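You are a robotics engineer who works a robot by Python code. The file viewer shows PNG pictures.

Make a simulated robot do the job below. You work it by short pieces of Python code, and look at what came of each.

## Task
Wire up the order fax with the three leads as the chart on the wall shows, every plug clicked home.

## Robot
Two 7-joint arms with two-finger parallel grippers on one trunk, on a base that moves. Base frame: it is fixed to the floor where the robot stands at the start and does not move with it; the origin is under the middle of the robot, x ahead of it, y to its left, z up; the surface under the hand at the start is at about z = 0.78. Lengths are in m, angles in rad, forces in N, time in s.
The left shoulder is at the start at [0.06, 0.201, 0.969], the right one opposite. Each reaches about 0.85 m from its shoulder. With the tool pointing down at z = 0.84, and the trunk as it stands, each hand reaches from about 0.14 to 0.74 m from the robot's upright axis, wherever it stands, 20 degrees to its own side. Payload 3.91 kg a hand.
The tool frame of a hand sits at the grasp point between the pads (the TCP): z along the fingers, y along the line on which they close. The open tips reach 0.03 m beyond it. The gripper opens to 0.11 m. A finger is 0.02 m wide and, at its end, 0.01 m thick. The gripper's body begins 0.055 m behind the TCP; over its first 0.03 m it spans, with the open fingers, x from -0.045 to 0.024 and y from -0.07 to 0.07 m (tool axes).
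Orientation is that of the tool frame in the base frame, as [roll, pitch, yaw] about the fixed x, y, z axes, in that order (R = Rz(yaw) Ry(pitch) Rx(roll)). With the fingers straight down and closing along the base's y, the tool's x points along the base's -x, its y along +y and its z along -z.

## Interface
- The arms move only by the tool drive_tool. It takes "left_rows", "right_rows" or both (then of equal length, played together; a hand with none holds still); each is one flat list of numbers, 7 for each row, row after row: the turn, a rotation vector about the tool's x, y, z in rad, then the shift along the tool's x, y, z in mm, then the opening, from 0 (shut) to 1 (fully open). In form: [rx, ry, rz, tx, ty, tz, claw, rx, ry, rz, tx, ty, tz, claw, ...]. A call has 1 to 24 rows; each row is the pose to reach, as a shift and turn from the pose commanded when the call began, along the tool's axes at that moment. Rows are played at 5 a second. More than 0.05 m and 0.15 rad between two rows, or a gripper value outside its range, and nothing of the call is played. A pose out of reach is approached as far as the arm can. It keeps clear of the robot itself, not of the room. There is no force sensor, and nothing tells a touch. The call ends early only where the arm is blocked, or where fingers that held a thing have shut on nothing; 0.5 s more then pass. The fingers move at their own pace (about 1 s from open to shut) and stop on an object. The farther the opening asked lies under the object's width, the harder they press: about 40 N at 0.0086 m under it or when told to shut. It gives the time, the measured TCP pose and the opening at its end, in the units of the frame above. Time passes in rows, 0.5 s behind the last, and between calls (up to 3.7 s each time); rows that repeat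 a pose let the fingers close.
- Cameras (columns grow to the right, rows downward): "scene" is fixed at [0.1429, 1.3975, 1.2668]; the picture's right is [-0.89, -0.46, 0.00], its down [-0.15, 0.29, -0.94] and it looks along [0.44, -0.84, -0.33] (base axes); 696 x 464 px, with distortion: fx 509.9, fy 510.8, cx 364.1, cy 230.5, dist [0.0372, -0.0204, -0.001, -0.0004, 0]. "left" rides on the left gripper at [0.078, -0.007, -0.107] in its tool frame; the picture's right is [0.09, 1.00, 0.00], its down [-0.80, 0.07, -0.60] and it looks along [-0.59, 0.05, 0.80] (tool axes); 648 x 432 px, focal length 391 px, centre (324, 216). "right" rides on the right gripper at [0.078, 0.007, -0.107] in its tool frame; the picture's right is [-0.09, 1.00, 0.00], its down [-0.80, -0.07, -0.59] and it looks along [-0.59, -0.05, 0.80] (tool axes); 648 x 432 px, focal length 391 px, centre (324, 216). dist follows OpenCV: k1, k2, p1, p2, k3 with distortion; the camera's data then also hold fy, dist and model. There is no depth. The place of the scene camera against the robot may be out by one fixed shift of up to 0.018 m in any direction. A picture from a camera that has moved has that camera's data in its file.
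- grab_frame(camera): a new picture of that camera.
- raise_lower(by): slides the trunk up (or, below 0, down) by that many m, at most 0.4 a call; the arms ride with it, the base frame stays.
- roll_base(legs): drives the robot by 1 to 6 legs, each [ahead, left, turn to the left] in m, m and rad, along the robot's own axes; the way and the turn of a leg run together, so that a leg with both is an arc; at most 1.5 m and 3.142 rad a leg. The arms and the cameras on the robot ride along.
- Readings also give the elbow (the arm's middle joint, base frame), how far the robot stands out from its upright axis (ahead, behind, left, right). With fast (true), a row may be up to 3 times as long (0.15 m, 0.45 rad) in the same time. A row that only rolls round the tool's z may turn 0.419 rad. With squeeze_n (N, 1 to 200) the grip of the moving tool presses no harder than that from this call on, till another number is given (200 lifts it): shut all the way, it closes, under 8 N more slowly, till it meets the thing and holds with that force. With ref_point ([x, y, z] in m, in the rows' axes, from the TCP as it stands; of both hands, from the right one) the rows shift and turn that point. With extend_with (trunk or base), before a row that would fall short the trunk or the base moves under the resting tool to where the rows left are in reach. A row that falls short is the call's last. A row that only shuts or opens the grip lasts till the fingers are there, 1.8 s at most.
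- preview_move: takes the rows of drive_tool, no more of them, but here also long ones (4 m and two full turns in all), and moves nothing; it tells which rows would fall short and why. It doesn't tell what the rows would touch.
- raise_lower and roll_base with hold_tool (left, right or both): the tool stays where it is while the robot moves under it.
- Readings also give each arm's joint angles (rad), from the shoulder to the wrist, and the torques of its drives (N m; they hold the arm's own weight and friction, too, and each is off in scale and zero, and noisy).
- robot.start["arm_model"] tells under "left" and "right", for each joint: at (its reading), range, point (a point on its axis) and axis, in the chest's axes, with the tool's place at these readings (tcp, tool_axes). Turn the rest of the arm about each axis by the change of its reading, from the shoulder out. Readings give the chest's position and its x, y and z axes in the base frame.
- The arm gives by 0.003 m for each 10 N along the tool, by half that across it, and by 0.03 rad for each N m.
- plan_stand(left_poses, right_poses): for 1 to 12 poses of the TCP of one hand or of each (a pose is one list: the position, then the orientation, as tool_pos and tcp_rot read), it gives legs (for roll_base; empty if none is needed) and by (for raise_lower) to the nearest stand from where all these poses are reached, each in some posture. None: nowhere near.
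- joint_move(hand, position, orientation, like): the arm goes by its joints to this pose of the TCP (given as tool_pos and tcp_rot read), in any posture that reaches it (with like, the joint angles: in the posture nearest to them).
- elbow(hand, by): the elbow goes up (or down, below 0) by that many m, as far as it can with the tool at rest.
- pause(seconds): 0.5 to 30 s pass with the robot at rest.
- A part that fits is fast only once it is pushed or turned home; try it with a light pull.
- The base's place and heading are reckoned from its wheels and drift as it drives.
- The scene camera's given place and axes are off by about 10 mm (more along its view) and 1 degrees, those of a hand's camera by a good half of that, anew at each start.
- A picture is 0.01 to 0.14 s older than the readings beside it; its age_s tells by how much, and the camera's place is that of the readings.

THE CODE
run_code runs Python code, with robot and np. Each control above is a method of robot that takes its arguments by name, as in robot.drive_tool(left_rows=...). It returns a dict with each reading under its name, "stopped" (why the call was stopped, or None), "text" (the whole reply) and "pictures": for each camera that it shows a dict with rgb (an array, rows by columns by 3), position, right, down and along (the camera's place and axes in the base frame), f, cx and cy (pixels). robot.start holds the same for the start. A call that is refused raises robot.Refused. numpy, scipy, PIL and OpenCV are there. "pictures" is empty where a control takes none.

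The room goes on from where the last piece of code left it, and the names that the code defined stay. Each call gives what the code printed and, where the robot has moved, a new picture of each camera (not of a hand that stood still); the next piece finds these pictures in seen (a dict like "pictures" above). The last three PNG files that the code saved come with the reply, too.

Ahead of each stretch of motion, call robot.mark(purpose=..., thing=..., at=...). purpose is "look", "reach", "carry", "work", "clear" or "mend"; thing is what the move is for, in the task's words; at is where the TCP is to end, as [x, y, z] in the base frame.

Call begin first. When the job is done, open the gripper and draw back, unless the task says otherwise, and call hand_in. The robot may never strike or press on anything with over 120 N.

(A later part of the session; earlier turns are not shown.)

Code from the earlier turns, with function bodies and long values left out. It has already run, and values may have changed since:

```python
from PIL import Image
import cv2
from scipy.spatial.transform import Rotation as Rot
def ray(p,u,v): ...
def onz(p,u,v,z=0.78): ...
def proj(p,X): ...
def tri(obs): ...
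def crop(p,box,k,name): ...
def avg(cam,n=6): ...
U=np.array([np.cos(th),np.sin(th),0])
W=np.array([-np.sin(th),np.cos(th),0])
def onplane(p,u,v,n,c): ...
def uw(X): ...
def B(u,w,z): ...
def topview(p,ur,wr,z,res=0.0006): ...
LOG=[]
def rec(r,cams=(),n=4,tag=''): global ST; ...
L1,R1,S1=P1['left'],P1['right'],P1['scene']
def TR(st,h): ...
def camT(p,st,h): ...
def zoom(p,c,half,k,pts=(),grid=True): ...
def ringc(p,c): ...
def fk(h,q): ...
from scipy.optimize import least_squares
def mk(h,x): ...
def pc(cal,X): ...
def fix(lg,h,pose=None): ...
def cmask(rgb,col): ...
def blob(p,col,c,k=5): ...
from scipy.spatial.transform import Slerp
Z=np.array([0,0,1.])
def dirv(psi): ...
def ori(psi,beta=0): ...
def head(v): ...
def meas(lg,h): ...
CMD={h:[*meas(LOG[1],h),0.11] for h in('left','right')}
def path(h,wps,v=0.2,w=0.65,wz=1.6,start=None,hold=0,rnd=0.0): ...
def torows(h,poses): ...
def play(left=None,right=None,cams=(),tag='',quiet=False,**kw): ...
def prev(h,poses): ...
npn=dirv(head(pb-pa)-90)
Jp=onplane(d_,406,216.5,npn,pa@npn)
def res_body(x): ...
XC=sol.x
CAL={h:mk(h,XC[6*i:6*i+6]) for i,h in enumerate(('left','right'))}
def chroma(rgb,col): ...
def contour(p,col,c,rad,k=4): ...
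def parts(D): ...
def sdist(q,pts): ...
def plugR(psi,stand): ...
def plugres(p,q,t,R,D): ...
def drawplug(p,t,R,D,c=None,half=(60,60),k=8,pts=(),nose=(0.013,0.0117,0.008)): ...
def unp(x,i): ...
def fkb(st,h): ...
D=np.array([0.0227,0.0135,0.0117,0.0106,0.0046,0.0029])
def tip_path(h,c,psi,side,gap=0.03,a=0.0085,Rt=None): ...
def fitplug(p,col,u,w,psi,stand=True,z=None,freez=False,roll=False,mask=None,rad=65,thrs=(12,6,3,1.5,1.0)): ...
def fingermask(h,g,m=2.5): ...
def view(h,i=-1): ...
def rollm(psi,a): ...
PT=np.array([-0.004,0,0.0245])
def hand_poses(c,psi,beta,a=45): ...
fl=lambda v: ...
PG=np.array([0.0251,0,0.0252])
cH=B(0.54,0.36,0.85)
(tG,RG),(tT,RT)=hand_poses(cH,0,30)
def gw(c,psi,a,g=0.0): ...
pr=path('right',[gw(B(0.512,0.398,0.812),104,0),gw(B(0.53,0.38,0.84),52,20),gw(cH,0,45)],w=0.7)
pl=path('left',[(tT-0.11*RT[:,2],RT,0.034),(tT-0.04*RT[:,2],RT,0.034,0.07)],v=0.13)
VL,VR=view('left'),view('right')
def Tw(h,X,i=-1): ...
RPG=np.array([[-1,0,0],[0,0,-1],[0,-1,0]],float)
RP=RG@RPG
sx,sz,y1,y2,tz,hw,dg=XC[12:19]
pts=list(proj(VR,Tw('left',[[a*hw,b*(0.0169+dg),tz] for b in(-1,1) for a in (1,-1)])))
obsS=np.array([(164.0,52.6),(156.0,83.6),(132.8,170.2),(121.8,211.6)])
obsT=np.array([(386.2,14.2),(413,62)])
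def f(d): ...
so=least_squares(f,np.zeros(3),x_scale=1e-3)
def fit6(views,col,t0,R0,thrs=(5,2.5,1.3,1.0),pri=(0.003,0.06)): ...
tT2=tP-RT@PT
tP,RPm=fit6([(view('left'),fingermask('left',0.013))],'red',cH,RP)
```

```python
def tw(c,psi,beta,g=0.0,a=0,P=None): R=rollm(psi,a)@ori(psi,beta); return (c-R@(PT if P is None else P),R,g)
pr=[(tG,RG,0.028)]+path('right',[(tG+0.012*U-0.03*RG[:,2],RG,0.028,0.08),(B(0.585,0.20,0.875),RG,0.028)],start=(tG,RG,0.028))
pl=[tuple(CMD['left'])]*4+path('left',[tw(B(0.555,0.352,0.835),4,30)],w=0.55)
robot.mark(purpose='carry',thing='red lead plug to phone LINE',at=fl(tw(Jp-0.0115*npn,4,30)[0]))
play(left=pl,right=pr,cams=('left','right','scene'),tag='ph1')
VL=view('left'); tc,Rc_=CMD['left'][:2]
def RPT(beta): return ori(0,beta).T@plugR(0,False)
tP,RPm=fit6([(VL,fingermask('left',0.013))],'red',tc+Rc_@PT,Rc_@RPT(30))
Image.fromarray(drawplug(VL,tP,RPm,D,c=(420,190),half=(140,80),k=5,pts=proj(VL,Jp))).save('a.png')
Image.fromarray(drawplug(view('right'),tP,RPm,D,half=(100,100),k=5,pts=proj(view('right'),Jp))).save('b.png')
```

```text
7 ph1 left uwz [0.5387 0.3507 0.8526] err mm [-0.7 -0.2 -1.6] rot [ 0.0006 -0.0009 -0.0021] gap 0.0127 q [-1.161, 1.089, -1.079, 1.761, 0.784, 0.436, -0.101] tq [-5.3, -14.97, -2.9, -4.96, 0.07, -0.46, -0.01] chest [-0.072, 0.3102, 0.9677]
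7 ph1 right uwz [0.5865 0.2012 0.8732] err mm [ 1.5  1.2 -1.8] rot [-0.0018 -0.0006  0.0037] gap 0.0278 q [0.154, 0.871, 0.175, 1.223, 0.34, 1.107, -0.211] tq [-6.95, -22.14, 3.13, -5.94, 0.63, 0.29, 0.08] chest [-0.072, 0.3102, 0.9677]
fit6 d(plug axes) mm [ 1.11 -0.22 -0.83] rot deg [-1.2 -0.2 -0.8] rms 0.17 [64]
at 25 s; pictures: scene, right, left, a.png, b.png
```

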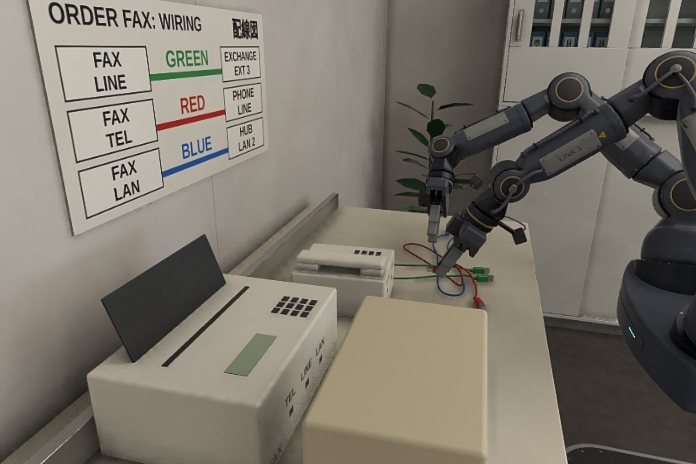

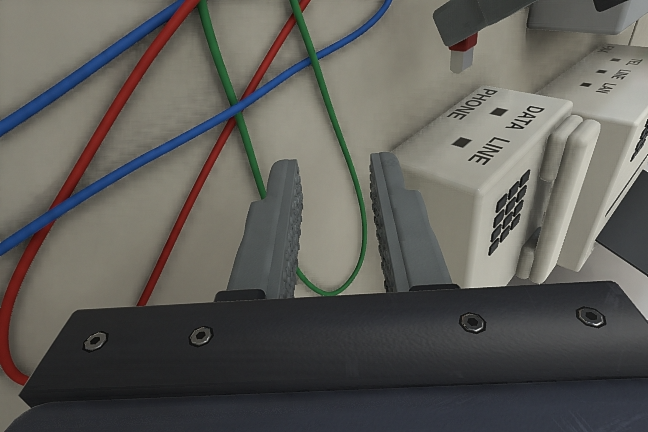

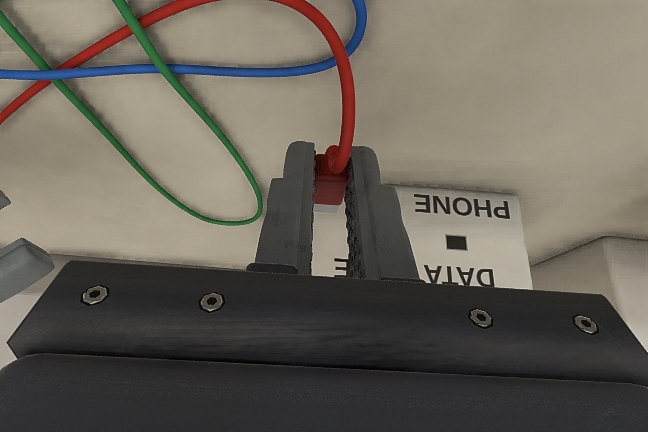

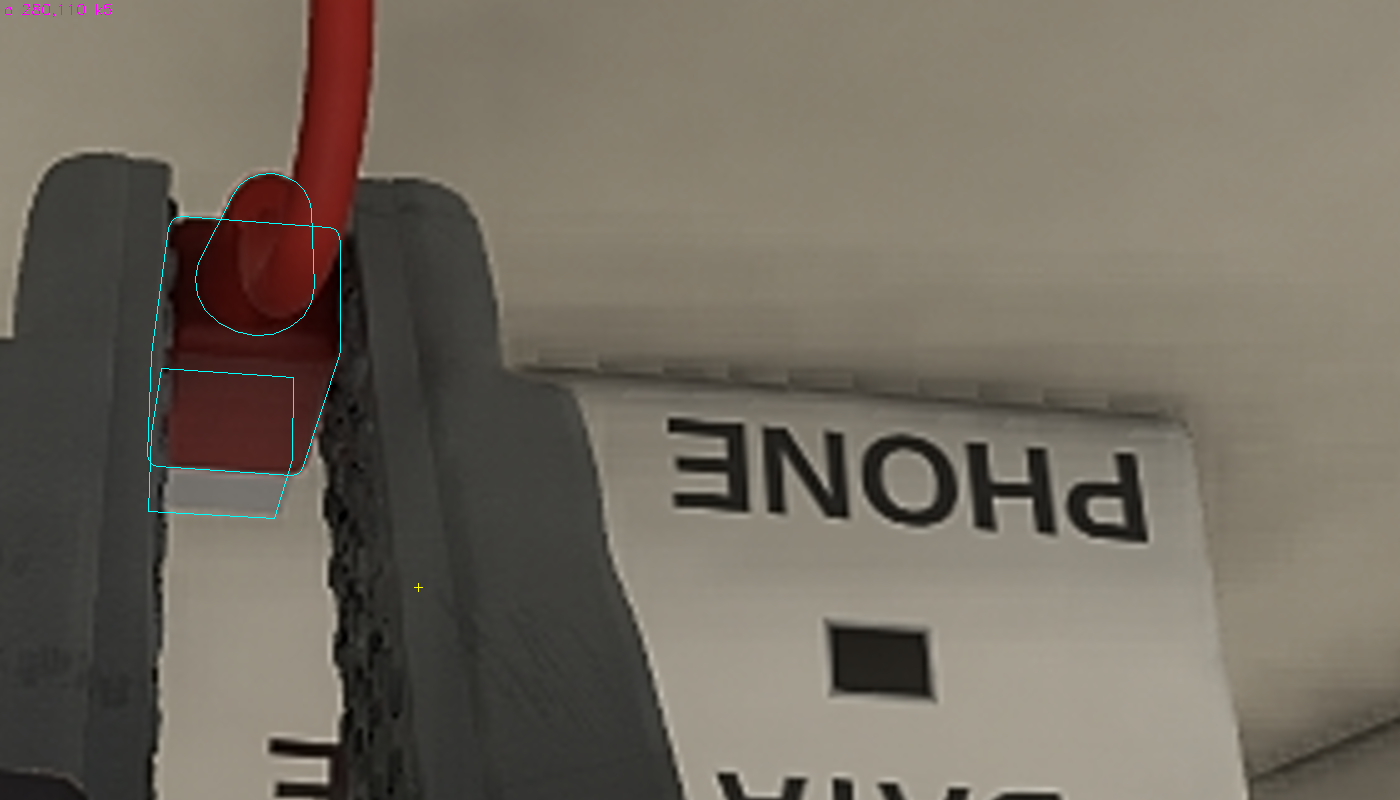

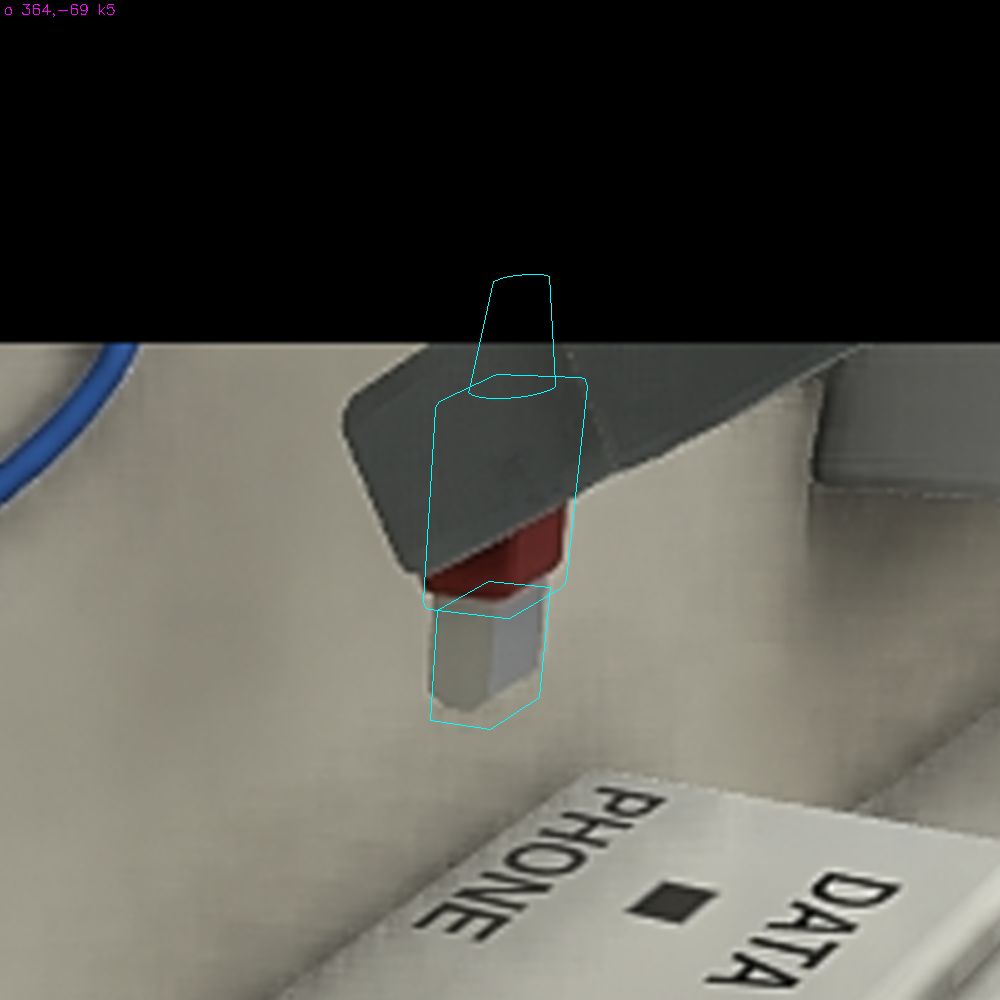

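```python
D[1]=0.0138
def dark(p,c,r=14,k=6):
    x0,y0=int(round(c[0]))-r,int(round(c[1]))-r; M=np.array([[k,0,-x0*k],[0,k,-y0*k]],float)
    g=cv2.warpAffine(p['rgb'].astype(np.float32).mean(2),M,(2*r*k,2*r*k),flags=cv2.INTER_CUBIC)
    a=(r-3)*k; sub=g[a:-a,a:-a]; j=np.unravel_index(np.argmin(cv2.GaussianBlur(g,(0,0),k)[a:-a,a:-a]),sub.shape)
    m=(g<(sub[j]+np.percentile(g,75))/2).astype(np.uint8); n,l,st,ce=cv2.connectedComponentsWithStats(m); i=l[j[0]+a,j[1]+a]
    return ce[i]/k+(x0,y0)
def mview(h,i=-1): return fix(LOG[i],h,meas(LOG[i],h))
for vw in(mview,view):
    V1=mview('right',1)
    oL=[(V1,(406,216.5)),(vw('right',7),(461,142))]; oD=[(V1,(458,210)),(vw('right',5),(406,210)),(vw('right',7),(498,111)),(vw('left',7),(456,242))]
    XL,e=tri([(p,*dark(p,c)) for p,c in oL]); print(uw(XL),e)
    XD,e=tri([(p,*dark(p,c,16)) for p,c in oD]); print(uw(XD),e,np.linalg.norm(XD-XL),head(XD-XL)-90)
    XD,e=tri([(p,*dark(p,c,16)) for p,c in oD[2:]]); print(' now',uw(XD),e)
    for p,a,b in((V1,(406,216.5),(458,210)),(vw('right',7),(461,142),(498,111))):
        A,B_=onz(p,*dark(p,a),XD[2]),onz(p,*dark(p,b),XD[2]); print('  ',uw(A),uw(B_),np.linalg.norm(A-B_),head(B_-A)-90)
    for nm,a,b,sc in(('LAN',(542,141),(585,88),(320.5,359)),('LINE',(563,122),(601,72),(307,383)),('TEL',(581,105),(614,59),(291,411))):
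        X,e=tri([(vw('right',5),*dark(vw('right',5),a,9)),(vw('right',7),*dark(vw('right',7),b,6)),(S1,*dark(S1,sc,9))]); print(nm,uw(X),e)
```

```text
[0.6458 0.3893 0.8208] [array([-0. ,  0.3]), array([-0.1, -0.4])]
[0.6414 0.4493 0.8207] [array([0.3, 0.1]), array([-0.1,  0.4]), array([ 0.1, -0.5]), array([-0.5, -0.1])] 0.06017756005393184 4.125456573738617
 now [0.6422 0.4501 0.8204] [array([0., 0.]), array([-0., -0.])]
   [0.6457 0.3894 0.8204] [0.6414 0.4491 0.8204] 0.05980877037695036 4.114601707022814
   [0.6467 0.3905 0.8204] [0.6422 0.45   0.8204] 0.0596451174127494 4.352447373362324
LAN [0.6906 0.6951 0.8231] [array([0.4, 2.1]), array([0.9, 0.9]), array([1.7, 1.8])]
LINE [0.6904 0.7545 0.8227] [array([0.2, 1.8]), array([0.9, 0.8]), array([1.7, 1.8])]
TEL [0.6903 0.8148 0.8222] [array([0.1, 1.5]), array([0.7, 0.8]), array([1.8, 1.8])]
[0.6446 0.3891 0.8221] [array([-0. ,  0.1]), array([-0. , -0.1])]
[0.6396 0.4485 0.823 ] [array([0.2, 0. ]), array([-1.1,  0.4]), array([ 1.1, -0.1]), array([-0. , -0.6])] 0.05954707755185439 4.786246297026281
 now [0.64   0.4485 0.8226] [array([0.7, 0.2]), array([-0.3, -0.9])]
   [0.644  0.389  0.8226] [0.6398 0.4483 0.8226] 0.059454529771931004 4.114601707022871
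   [0.644  0.3881 0.8226] [0.6392 0.447  0.8226] 0.05907918049893517 4.664353489507278
LAN [0.6892 0.6972 0.8241] [array([0.2, 2.2]), array([1.3, 1.4]), array([2. , 2.2])]
LINE [0.6888 0.7565 0.8237] [array([0. , 1.9]), array([1.2, 1.4]), array([2.2, 2.3])]
TEL [0.6885 0.8168 0.8231] [array([0. , 1.8]), array([1.1, 1.3]), array([2.5, 2.4])]
at 25 s; pictures: none, as the robot has not moved
```

```python
tm,Rm=meas(LOG[-1],'left')
tP,RPm=fit6([(mview('left'),fingermask('left',0.013)),(mview('right'),lambda q:q[:,1]>46-(q[:,0]-449)*0.5+2)],'red',tm+Rm@PT,Rm@RPT(30))
PIN=Rm.T@(tP-tm); print(PIN)
J=B(0.6466,0.3903,0.8204); pj=4.2; NL=D[0]/2+0.013
def moveplug(h,c,R,P):
    """commanded TCP so that the point P (tool frame) lands at c, in the frame of the present readings"""
    tm,Rm=meas(LOG[-1],h); off=CMD[h][0]+CMD[h][1]@P-(tm+Rm@P); return c+off-R@P
Rj=ori(pj,30); t1=moveplug('left',J-dirv(pj)*(NL+0.005),Rj,PIN)
play(left=path('left',[(t1-0.015*dirv(pj),Rj,0,0.08),(t1,Rj,0,0.04)]),cams=('left','right'),tag='ph2')
JW,JH=0.0126,0.009
def jackpts(J,pj): l=np.cross(Z,dirv(pj)); return [J+a*l*JW/2+b*Z*JH/2 for a in(-1,1) for b in(-1,1)]
def showins(J,pj,beta,hs=('left','right'),k=9):
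    tm,Rm=meas(LOG[-1],'left'); tP=tm+Rm@PIN; RP=Rm@RPT(beta)
    print('nose-jack (fwd,left,up) mm',np.round(1000*plugR(pj,False).T@(tP+RP[:,0]*NL-J),1))
    Image.fromarray(np.hstack([drawplug(mview(h),tP,RP,D,c=proj(mview(h),tP+RP[:,0]*0.018)[0],half=(40,45),k=k,pts=proj(mview(h),jackpts(J,pj))) for h in hs])).save('a.png')
showins(J,pj,30)
XD=B(0.6422,0.4501,0.8204); q=proj(mview('left'),XD)[0]; print(q,dark(mview('left'),q,25))
```

```text
fit6 d(plug axes) mm [ 1.25 -0.33 -0.91] rot deg [-1.3 -0.2 -1.1] rms 0.18 [64, 48]
[-0.0046 -0.0003  0.0259]
8 ph2 left uwz [0.6016 0.3865 0.8422] err mm [ 0.6 -0.9  0.1] rot [0.0016 0.0005 0.001 ] gap 0.0127 q [-0.944, 1.121, -1.044, 1.581, 0.798, 0.473, -0.195] tq [-6.3, -17.15, -2.75, -5.37, 0.05, -0.49, -0.06] chest [-0.0717, 0.3103, 0.9675]
nose-jack (fwd,left,up) mm [-3.8 -0.9  1.7]
[447.1855 214.269 ] [446.064  217.3234]
at 27 s; pictures: scene, left, a.png
```

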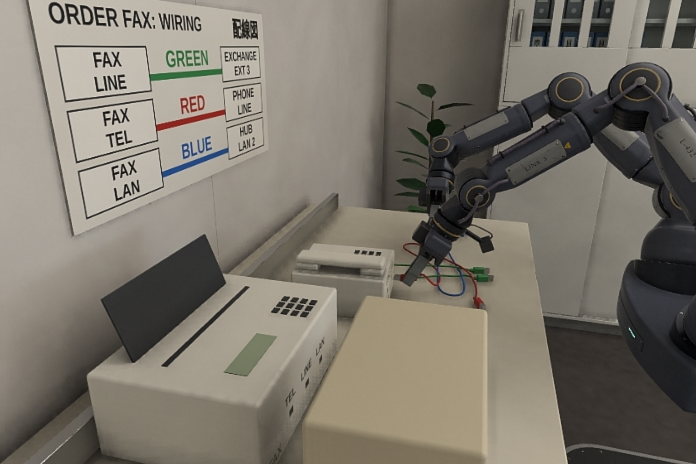

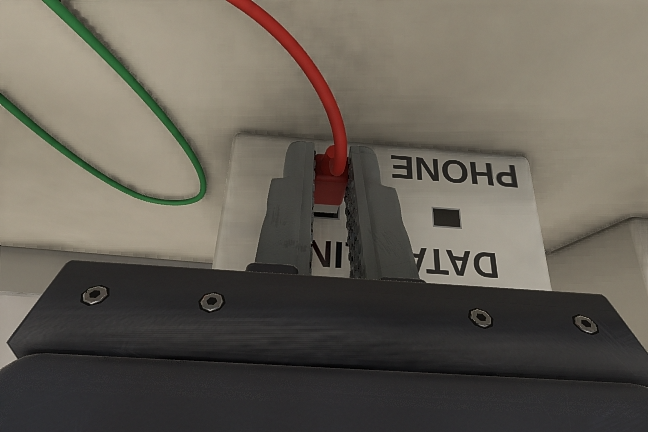

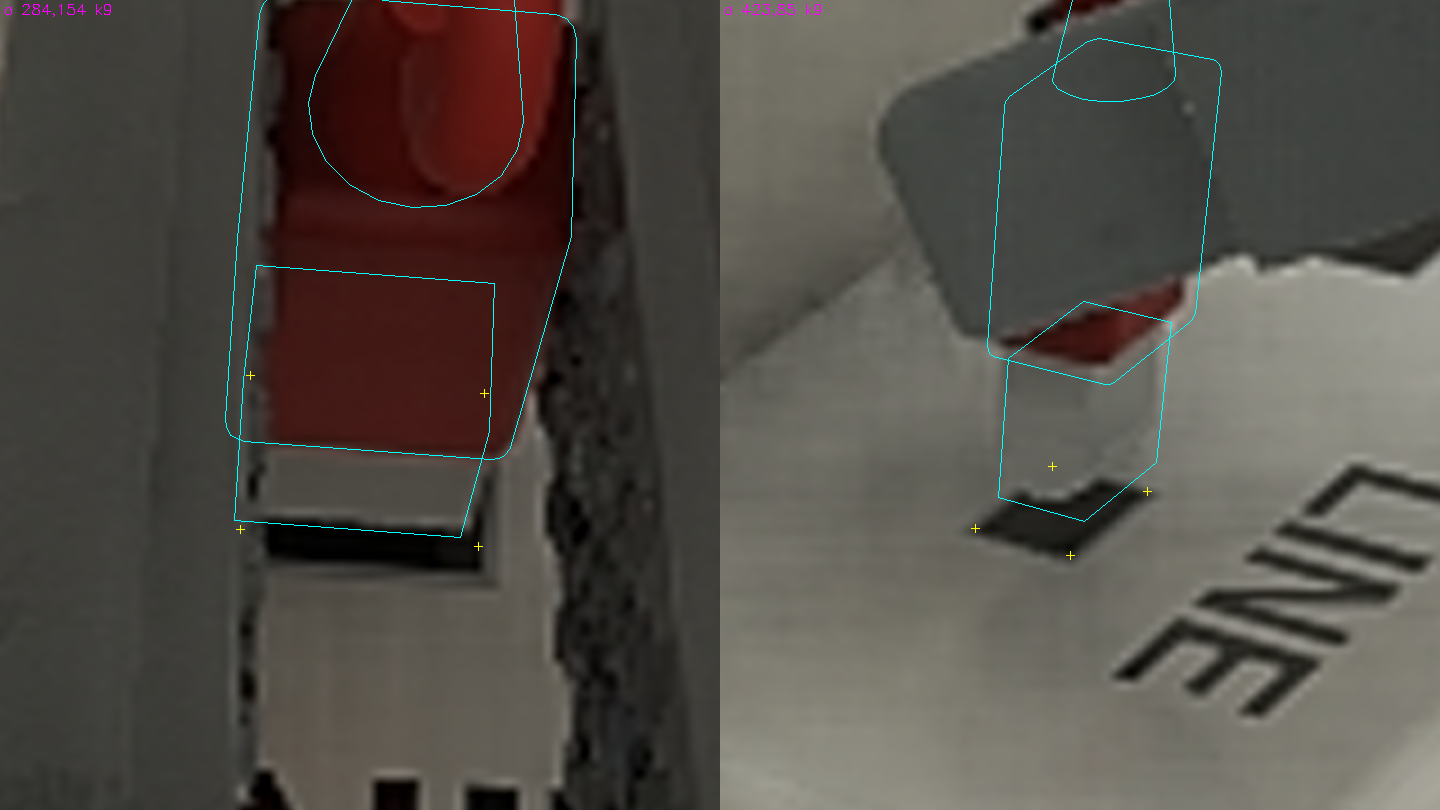

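```python
def push(steps,pj,v=0.015,cams=('left','right'),tag='push',hold=0,h='left'):
    p,R,g=CMD[h]; wps=[]
    for st_ in steps: p=p+plugR(pj,False)@np.array(st_)*1e-3; wps.append((p,R,g))
    return play(**{h:path(h,wps,v=v,hold=hold)},cams=cams,tag=tag)
def jac(h,q):
    t,R=fk(h,q); Jm=np.zeros((3,7))
    for i in range(7):
        q2=np.array(q,float); q2[i]+=1e-5; t2,R2=fk(h,q2); Jm[:,i]=(t2+R2@PT-t-R@PT)/1e-5
    return Jm
def force(i0,i1=-1,h='left'):
    st=LOG[i1]['st']; dq=np.array(st[h+'_joint torques'])-LOG[i0]['st'][h+'_joint torques']
    Jm=np.array(st['chest axes']).T@jac(h,st[h+'_joint angles']); wt=1/np.array([.6,.8,.4,.4,.1,.1,.1])
    print('force by hand (u,w,z) N',np.round(uw(np.linalg.lstsq(Jm.T*wt[:,None],dq*wt,rcond=None)[0]),1))
robot.mark(purpose='work',thing='red plug into phone LINE',at=fl(CMD['left'][0]+0.02*dirv(pj)))
push([(2,0.7,-0.8),(9,0,0)],pj); force(8); showins(J,pj,30)
q=proj(mview('left'),XD)[0]; print(q,dark(mview('left'),q,25))
```

```text
9 push left uwz [0.611  0.3874 0.8413] err mm [-0.9 -1.5 -0. ] rot [0.0019 0.0017 0.0018] gap 0.0127 q [-0.918, 1.134, -1.042, 1.541, 0.791, 0.492, -0.188] tq [-5.71, -17.41, -3.22, -6.21, 0.18, -1.08, -0.06] chest [-0.072, 0.3102, 0.9675]
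force by hand (u,w,z) N [ 3.6  0.  -0.9]
nose-jack (fwd,left,up) mm [ 5.6 -0.7  0.7]
[454.5321 208.2299] [452.2035 210.8425]
at 28 s; pictures: scene, left, a.png
```

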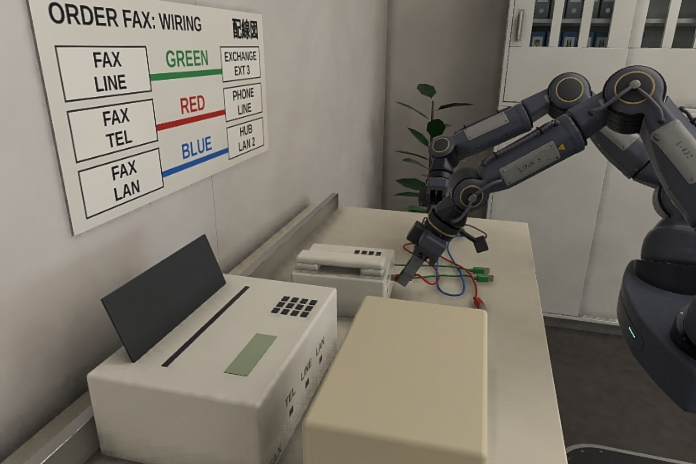

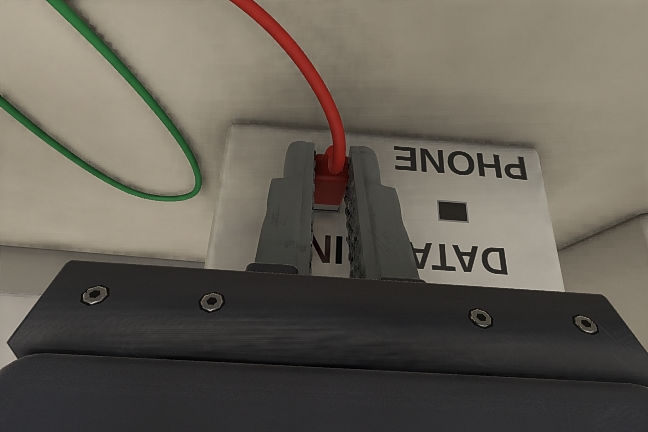

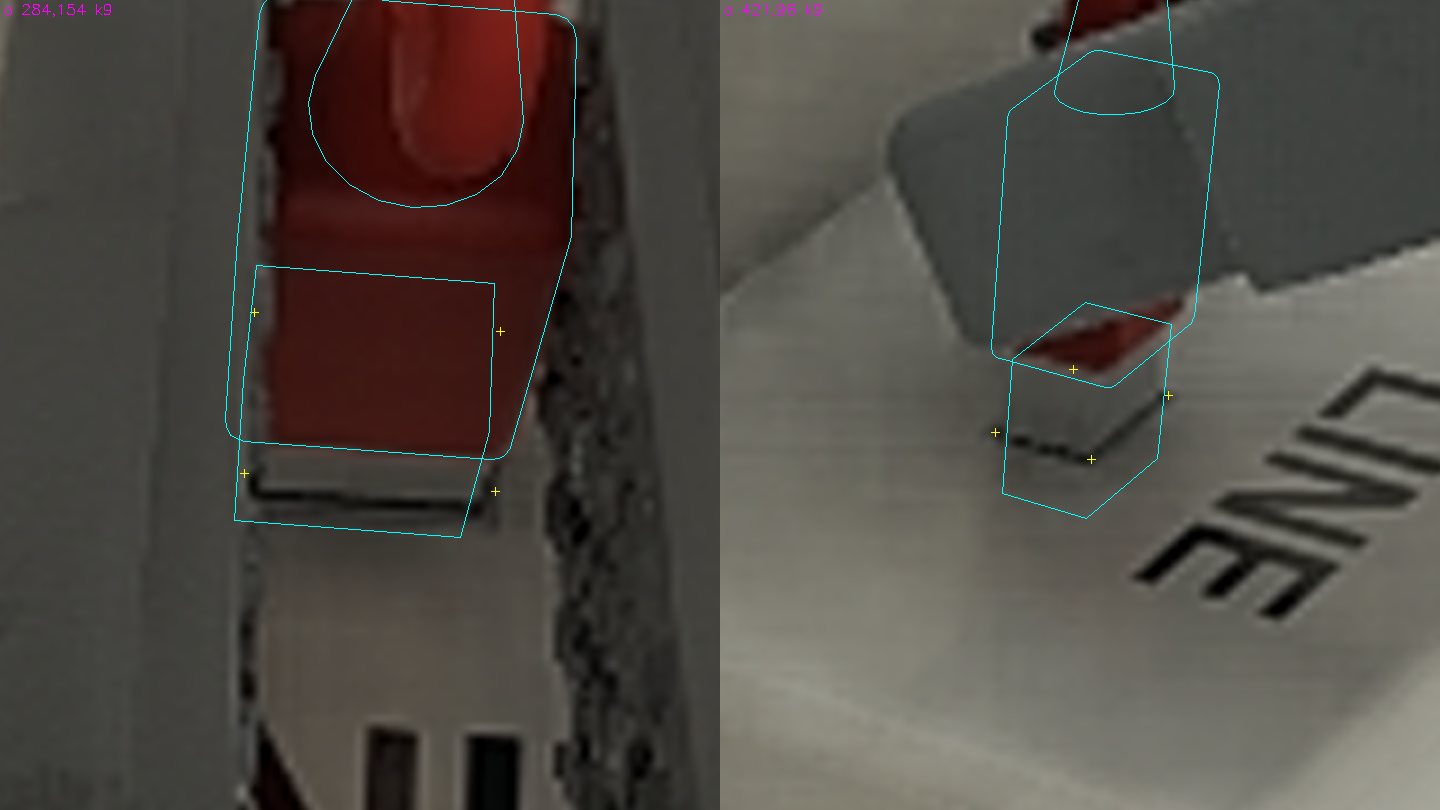

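```python
push([(11,0,0)],pj,hold=1); force(8); showins(J,pj,30)
q=proj(mview('left'),XD)[0]; print(q,dark(mview('left'),q,25))
for i in(8,9,10): print(dark(LOG[i]['pics']['right'],(498,111)))
Image.fromarray(np.hstack([zoom(LOG[i]['pics']['right'],(463,135),(30,30),11) for i in(9,10)])).save('b.png')
```

```text
10 push left uwz [0.6222 0.3886 0.8417] err mm [-0.7 -1.1  0.3] rot [ 0.0024 -0.0023  0.0006] gap 0.0127 q [-0.895, 1.15, -1.042, 1.499, 0.787, 0.506, -0.18] tq [-5.65, -16.92, -3.12, -5.85, 0.08, -0.81, 0.0] chest [-0.072, 0.3102, 0.9675]
force by hand (u,w,z) N [ 2.3  0.3 -0.9]
nose-jack (fwd,left,up) mm [16.9 -0.3  1.2]
[463.4872 196.7844] [455.3995 207.4891]
[496.5873 105.0235]
[504.703  111.2327]
[503.1194 115.422 ]
at 30 s; pictures: scene, left, a.png, b.png
```

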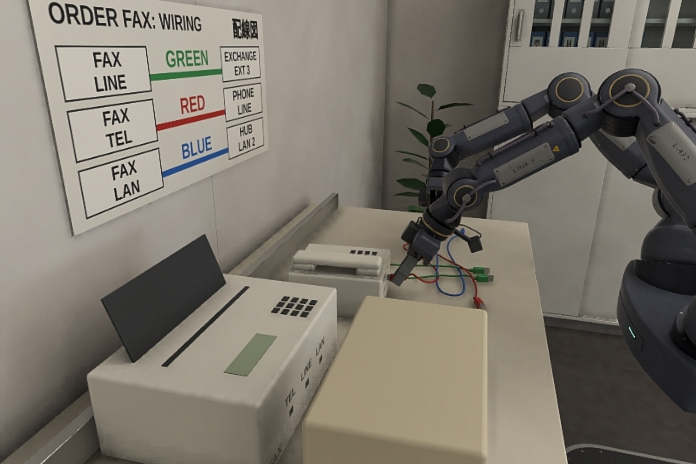

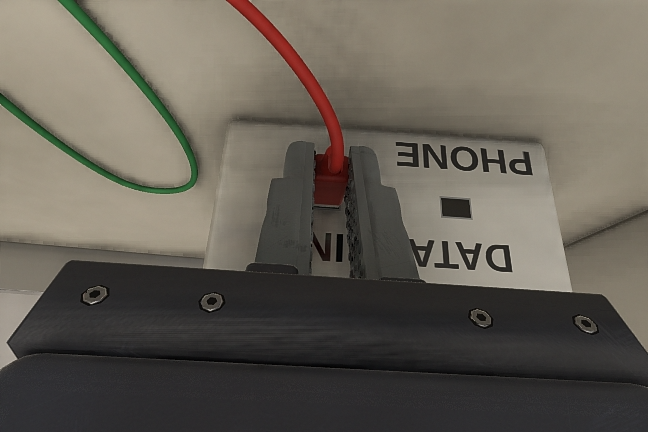

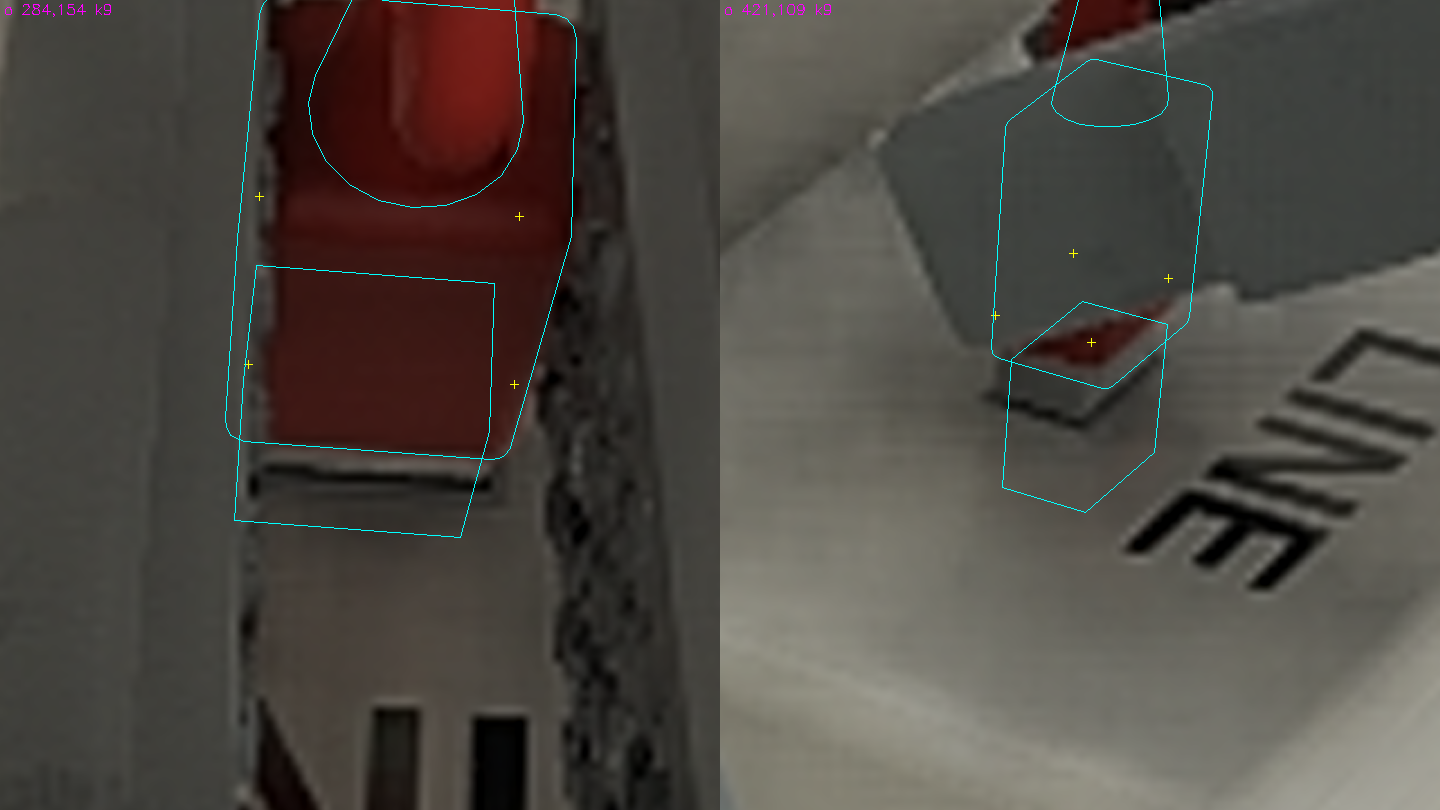

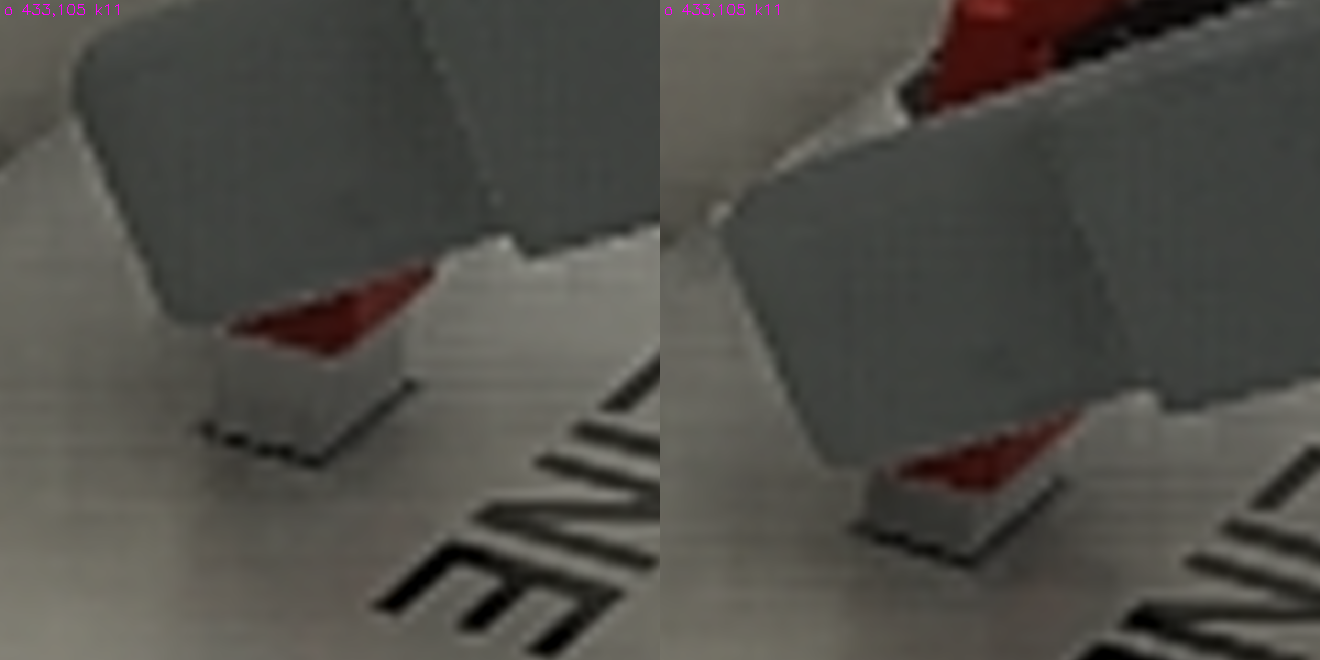

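```python
V1=mview('right',1);V7=mview('right',7);V10=mview('right',10)
ims=[topview(V,(0.62,0.86),(0.32,0.54),0.87,0.0005) for V in(V1,V7,V10)]
Image.fromarray(np.hstack(ims)).save('a.png')
for z in np.arange(0.866,0.878,0.002):
    a,b=[topview(V,(0.67,0.74),(0.38,0.45),z,0.0005)[20:,50:].mean(2).astype(np.float32) for V in(V1,V7)]
    print(round(z,3),np.corrcoef(a.ravel(),b.ravel())[0,1])
print(uw(tri([(V1,368.5,245),(V7,479,194)])[0]))
Image.fromarray(zoom(V10,(500,200),(120,100),5)).save('b.png')
```

```text
0.866 0.04908379756469789
0.868 -0.28027027124337905
0.87 -0.29390010198178046
0.872 -0.28605464448628976
0.874 -0.17924156229750382
0.876 -0.14660759693182188
0.878 -0.008272339459869216
[0.652  0.3415 0.8614]
at 30 s; pictures: a.png, b.png
```

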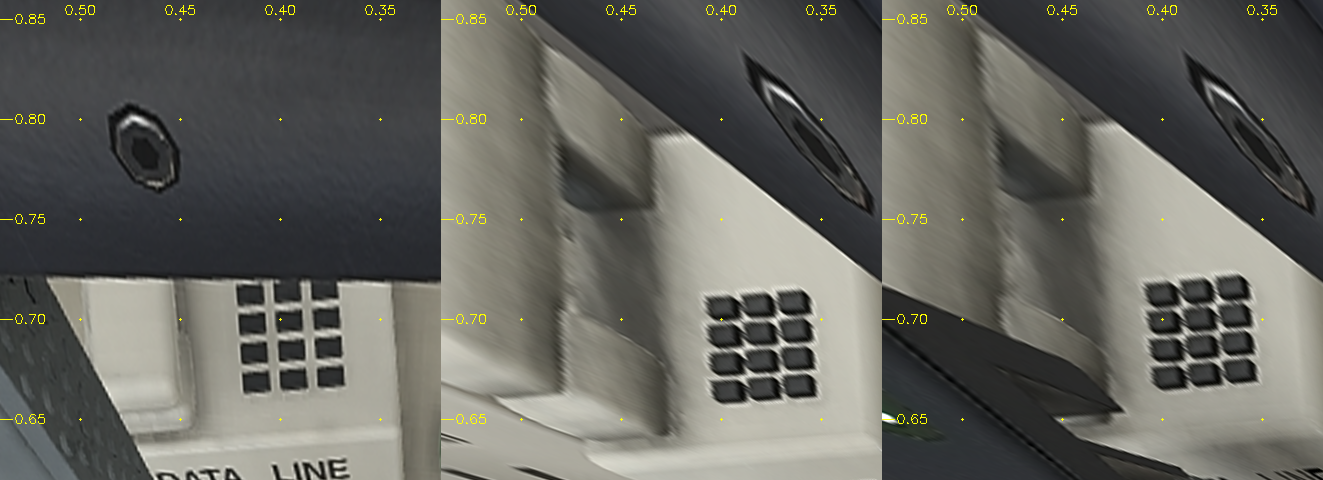

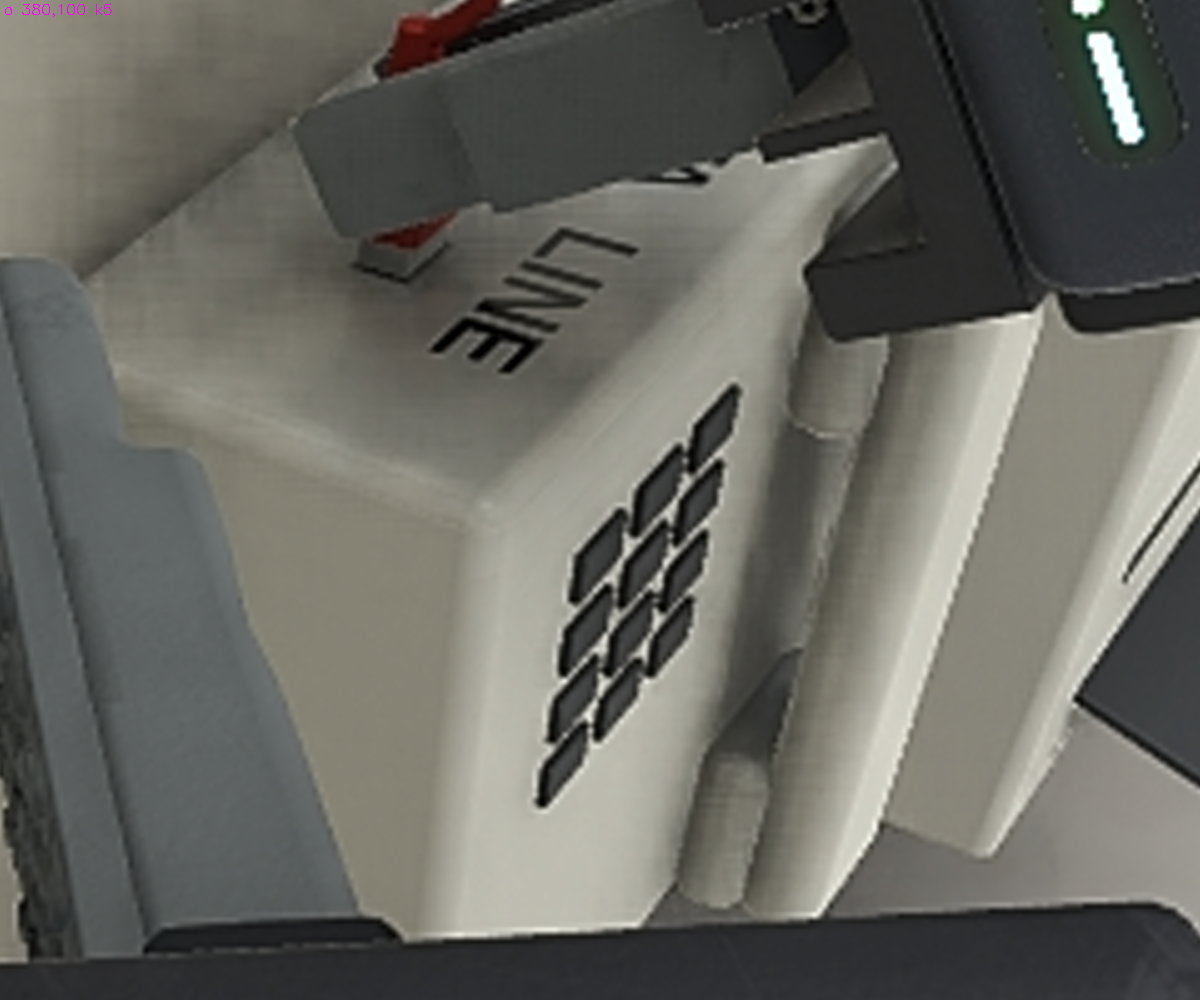

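```python
from scipy.spatial import cKDTree
for z in np.arange(0.858,0.866,0.001):
    a,b=[topview(V,(0.665,0.73),(0.36,0.45),z,0.0005)[20:,50:].mean(2).astype(np.float32) for V in(V1,V7)]
    print(round(z,3),round(np.corrcoef(a.ravel(),b.ravel())[0,1],2),end='; ')
Image.fromarray(topview(V10,(0.62,0.86),(0.32,0.54),0.8605,0.0004)).save('a.png')
def boxp(xr,yr,zr,st=0.005):
    ax=[np.linspace(a,b,max(2,int(abs(b-a)/st)+1)) for a,b in(xr,yr,zr)]; G=np.stack(np.meshgrid(*ax,indexing='ij'),-1)
    m=np.ones(G.shape[:3],bool); m[1:-1,1:-1,1:-1]=False; return G[m]
def cyl(r,z0,z1): return np.array([[r*np.cos(a),r*np.sin(a),z] for a in np.arange(0,6.28,0.16) for z in np.arange(z0,z1,0.006)])
HB=np.vstack([boxp((-.025,.025),(-.065,.065),(-.102,-.055)),boxp((-.046,-.024),(-.025,.025),(-.10,-.064)),cyl(.034,-.135,-.10),cyl(.045,-.24,-.135),boxp((.066,.105),(-.03,.03),(-.138,-.095)),boxp((.03,.07),(-.01,.01),(-.145,-.11)),boxp((-.013,.013),(-.025,.025),(-.055,0.0))])
def handpts(t,R): return HB@R.T+t
def hclear(a,b): return cKDTree(handpts(*a[:2])).query(handpts(*b[:2]))[0].min()
BOX={'phone':((.645,.82),(.34,.505),(.78,.862)),'handset':((.645,.82),(.44,.505),(.78,.895)),'hub':((.457,.592),(.583,.778),(.78,.866)),'exch':((.452,.594),(.81,1.03),(.78,1.0)),'fax':((.69,.915),(.6,.91),(.78,.903)),'tray':((.83,.93),(.63,.89),(.9,1.01)),'desk':((.335,.96),(-.21,2),(.7,.78))}
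def bclear(t,R,extra=None):
    P=handpts(t,R)@np.stack([U,W,Z],1); out={}
    for k,b in BOX.items():
        b=np.array(b); d=np.maximum(b[:,0]-P,P-b[:,1]); out[k]=round(float(np.where(d.max(1)>0,np.linalg.norm(np.maximum(d,0),axis=1),d.max(1)).min()),3)
    return out
def pclear(ps):
    cs=[bclear(*p[:2]) for p in ps]; return {k:min(c[k] for c in cs) for k in BOX}
TIPC=np.array([0.0096,0,0.0304])
Rs=ori(55,45); ts=B(0.768,0.385,0.8605)-Rs@TIPC
ps=path('right',[(B(0.69,0.27,0.915),Slerp([0,1],Rot.from_matrix([RG,Rs]))(0.8).as_matrix(),0.0),(ts+0.022*Z,Rs,0.0,0.12),(ts+0.004*Z,Rs,0.0,0.04)])
print(len(ps),pclear(ps),min(hclear(p,CMD['left']) for p in ps)); print(prev('right',ps))
```

```text
0.858 0.17; 0.859 0.09; 0.86 0.11; 0.861 0.16; 0.862 0.21; 0.863 0.39; 0.864 0.71; 0.865 0.68; 0.866 0.31; 17 {'phone': 0.022, 'handset': 0.046, 'hub': 0.231, 'exch': 0.429, 'fax': 0.205, 'tray': 0.25, 'desk': 0.078} 0.03668205781853675
every row is in reach
at 30 s; pictures: scene, a.png
```

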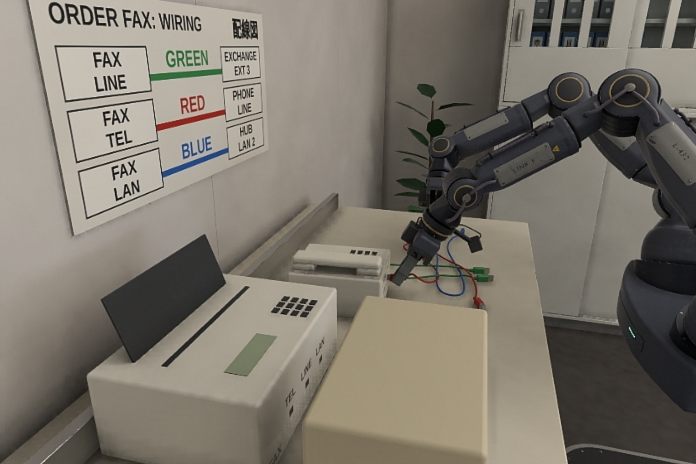

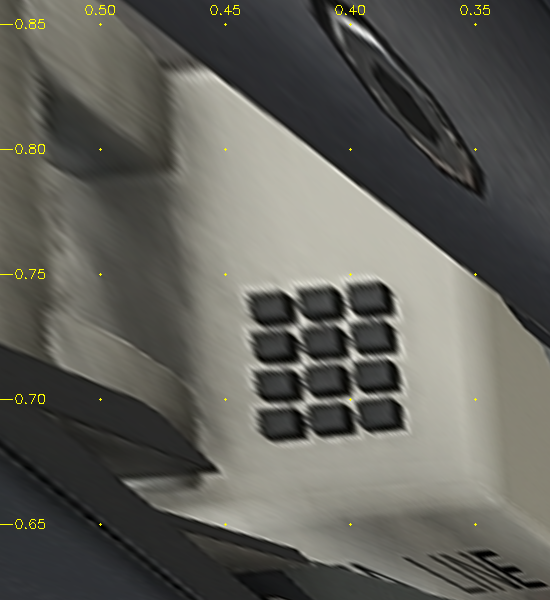

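```python
ts=B(0.768,0.385,0.8625)-Rs@TIPC
ps=path('right',[(B(0.69,0.27,0.915),Slerp([0,1],Rot.from_matrix([RG,Rs]))(0.8).as_matrix(),0.0),(ts+0.022*Z,Rs,0.0,0.12),(ts+0.003*Z,Rs,0.0,0.04)])
robot.mark(purpose='reach',thing='phone (steady it)',at=fl(ts))
play(right=ps,cams=('left','right'),tag='steady0'); i0=len(LOG)-1
play(right=path('right',[(ts-0.004*Z,Rs,0.0,0.015)]),cams=('left','right','scene'),tag='steady1'); force(i0,h='right')
print(dark(mview('left'),(455,207),25))
```

```text
11 steady0 right uwz [0.7604 0.3739 0.8936] err mm [ 0.9  0.9 -0.2] rot [-0.0003 -0.0022  0.0034] gap 0.0 q [-0.218, 1.361, 0.239, 0.393, -0.014, 0.909, -0.836] tq [-8.04, -26.71, 1.88, -7.28, 0.42, -0.78, -0.06] chest [-0.0719, 0.3107, 0.9675]
12 steady1 right uwz [0.7611 0.373  0.894 ] err mm [1.5 0.  7.2] rot [ 0.0021 -0.014   0.0027] gap 0.0 q [-0.211, 1.36, 0.244, 0.405, -0.01, 0.89, -0.845] tq [-5.67, -16.97, 0.44, -3.22, -0.32, 0.96, -0.07] chest [-0.0725, 0.3105, 0.9676]
force by hand (u,w,z) N [ -2.5   0.7 -10.6]
[455.4176 207.5552]
at 36 s; pictures: scene, right
```

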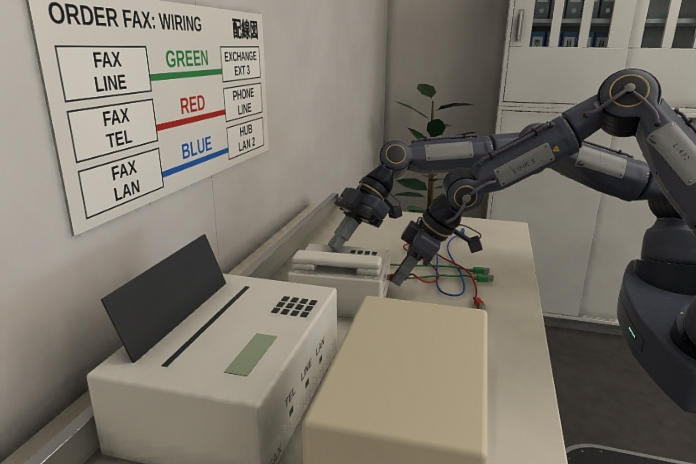

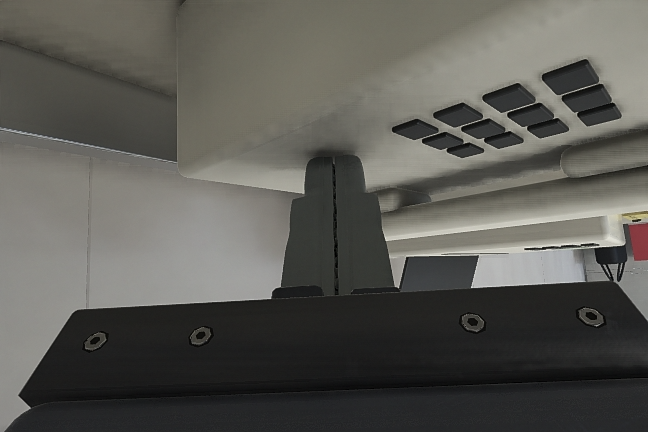

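```python
robot.mark(purpose='work',thing='red plug into phone LINE',at=fl(CMD['left'][0]+0.009*dirv(pj)))
p,R,g=CMD['left']
play(right=path('right',[(ts-0.008*Z,Rs,0.0,0.02)]),left=[(p,R,g)]*2+path('left',[(p+0.010*dirv(pj),R,g,0.012)],hold=1),cams=('left','right','scene'),tag='home')
force(8); force(11,h='right')
q=dark(mview('left'),(459,203),25); print(q)
def depth_from(q,dw,pj):
    """nose depth from a neighbour jack dw to the left, at the plug's height"""
    tm,Rm=meas(LOG[-1],'left'); tP=tm+Rm@PIN; RP=plugR(pj,False); V=mview('left')
    so=least_squares(lambda x:proj(V,tP+RP@[x[0],dw,0])[0]-q,[0.015],x_scale=1e-3); print('depth mm %.1f'%(1000*(NL-so.x[0])),so.fun)
depth_from(q,0.06,pj)
Image.fromarray(np.hstack([zoom(LOG[i]['pics']['left'],(328,195),(35,40),9) for i in(10,-1)])).save('a.png')
```

```text
13 home left uwz [0.63   0.3888 0.8418] err mm [-2.9 -1.7  0.5] rot [0.0017 0.0036 0.0013] gap 0.0127 q [-0.871, 1.169, -1.045, 1.45, 0.778, 0.538, -0.164] tq [-5.47, -18.33, -3.73, -7.86, 0.23, -1.76, -0.03] chest [-0.074, 0.3092, 0.9683]
13 home right uwz [0.7611 0.3731 0.8934] err mm [ 1.5  0.1 10.7] rot [ 0.0051 -0.0234  0.002 ] gap 0.0 q [-0.206, 1.358, 0.25, 0.417, -0.007, 0.873, -0.852] tq [-3.91, -11.06, -0.33, 0.26, -0.91, 1.99, -0.01] chest [-0.074, 0.3092, 0.9683]
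force by hand (u,w,z) N [ 6.7 -0.1  0.2]
force by hand (u,w,z) N [ -3.2   1.6 -18.5]
[456.4258 206.2971]
depth mm 9.3 [0.034  0.0321]
at 38 s; pictures: scene, left, a.png
```

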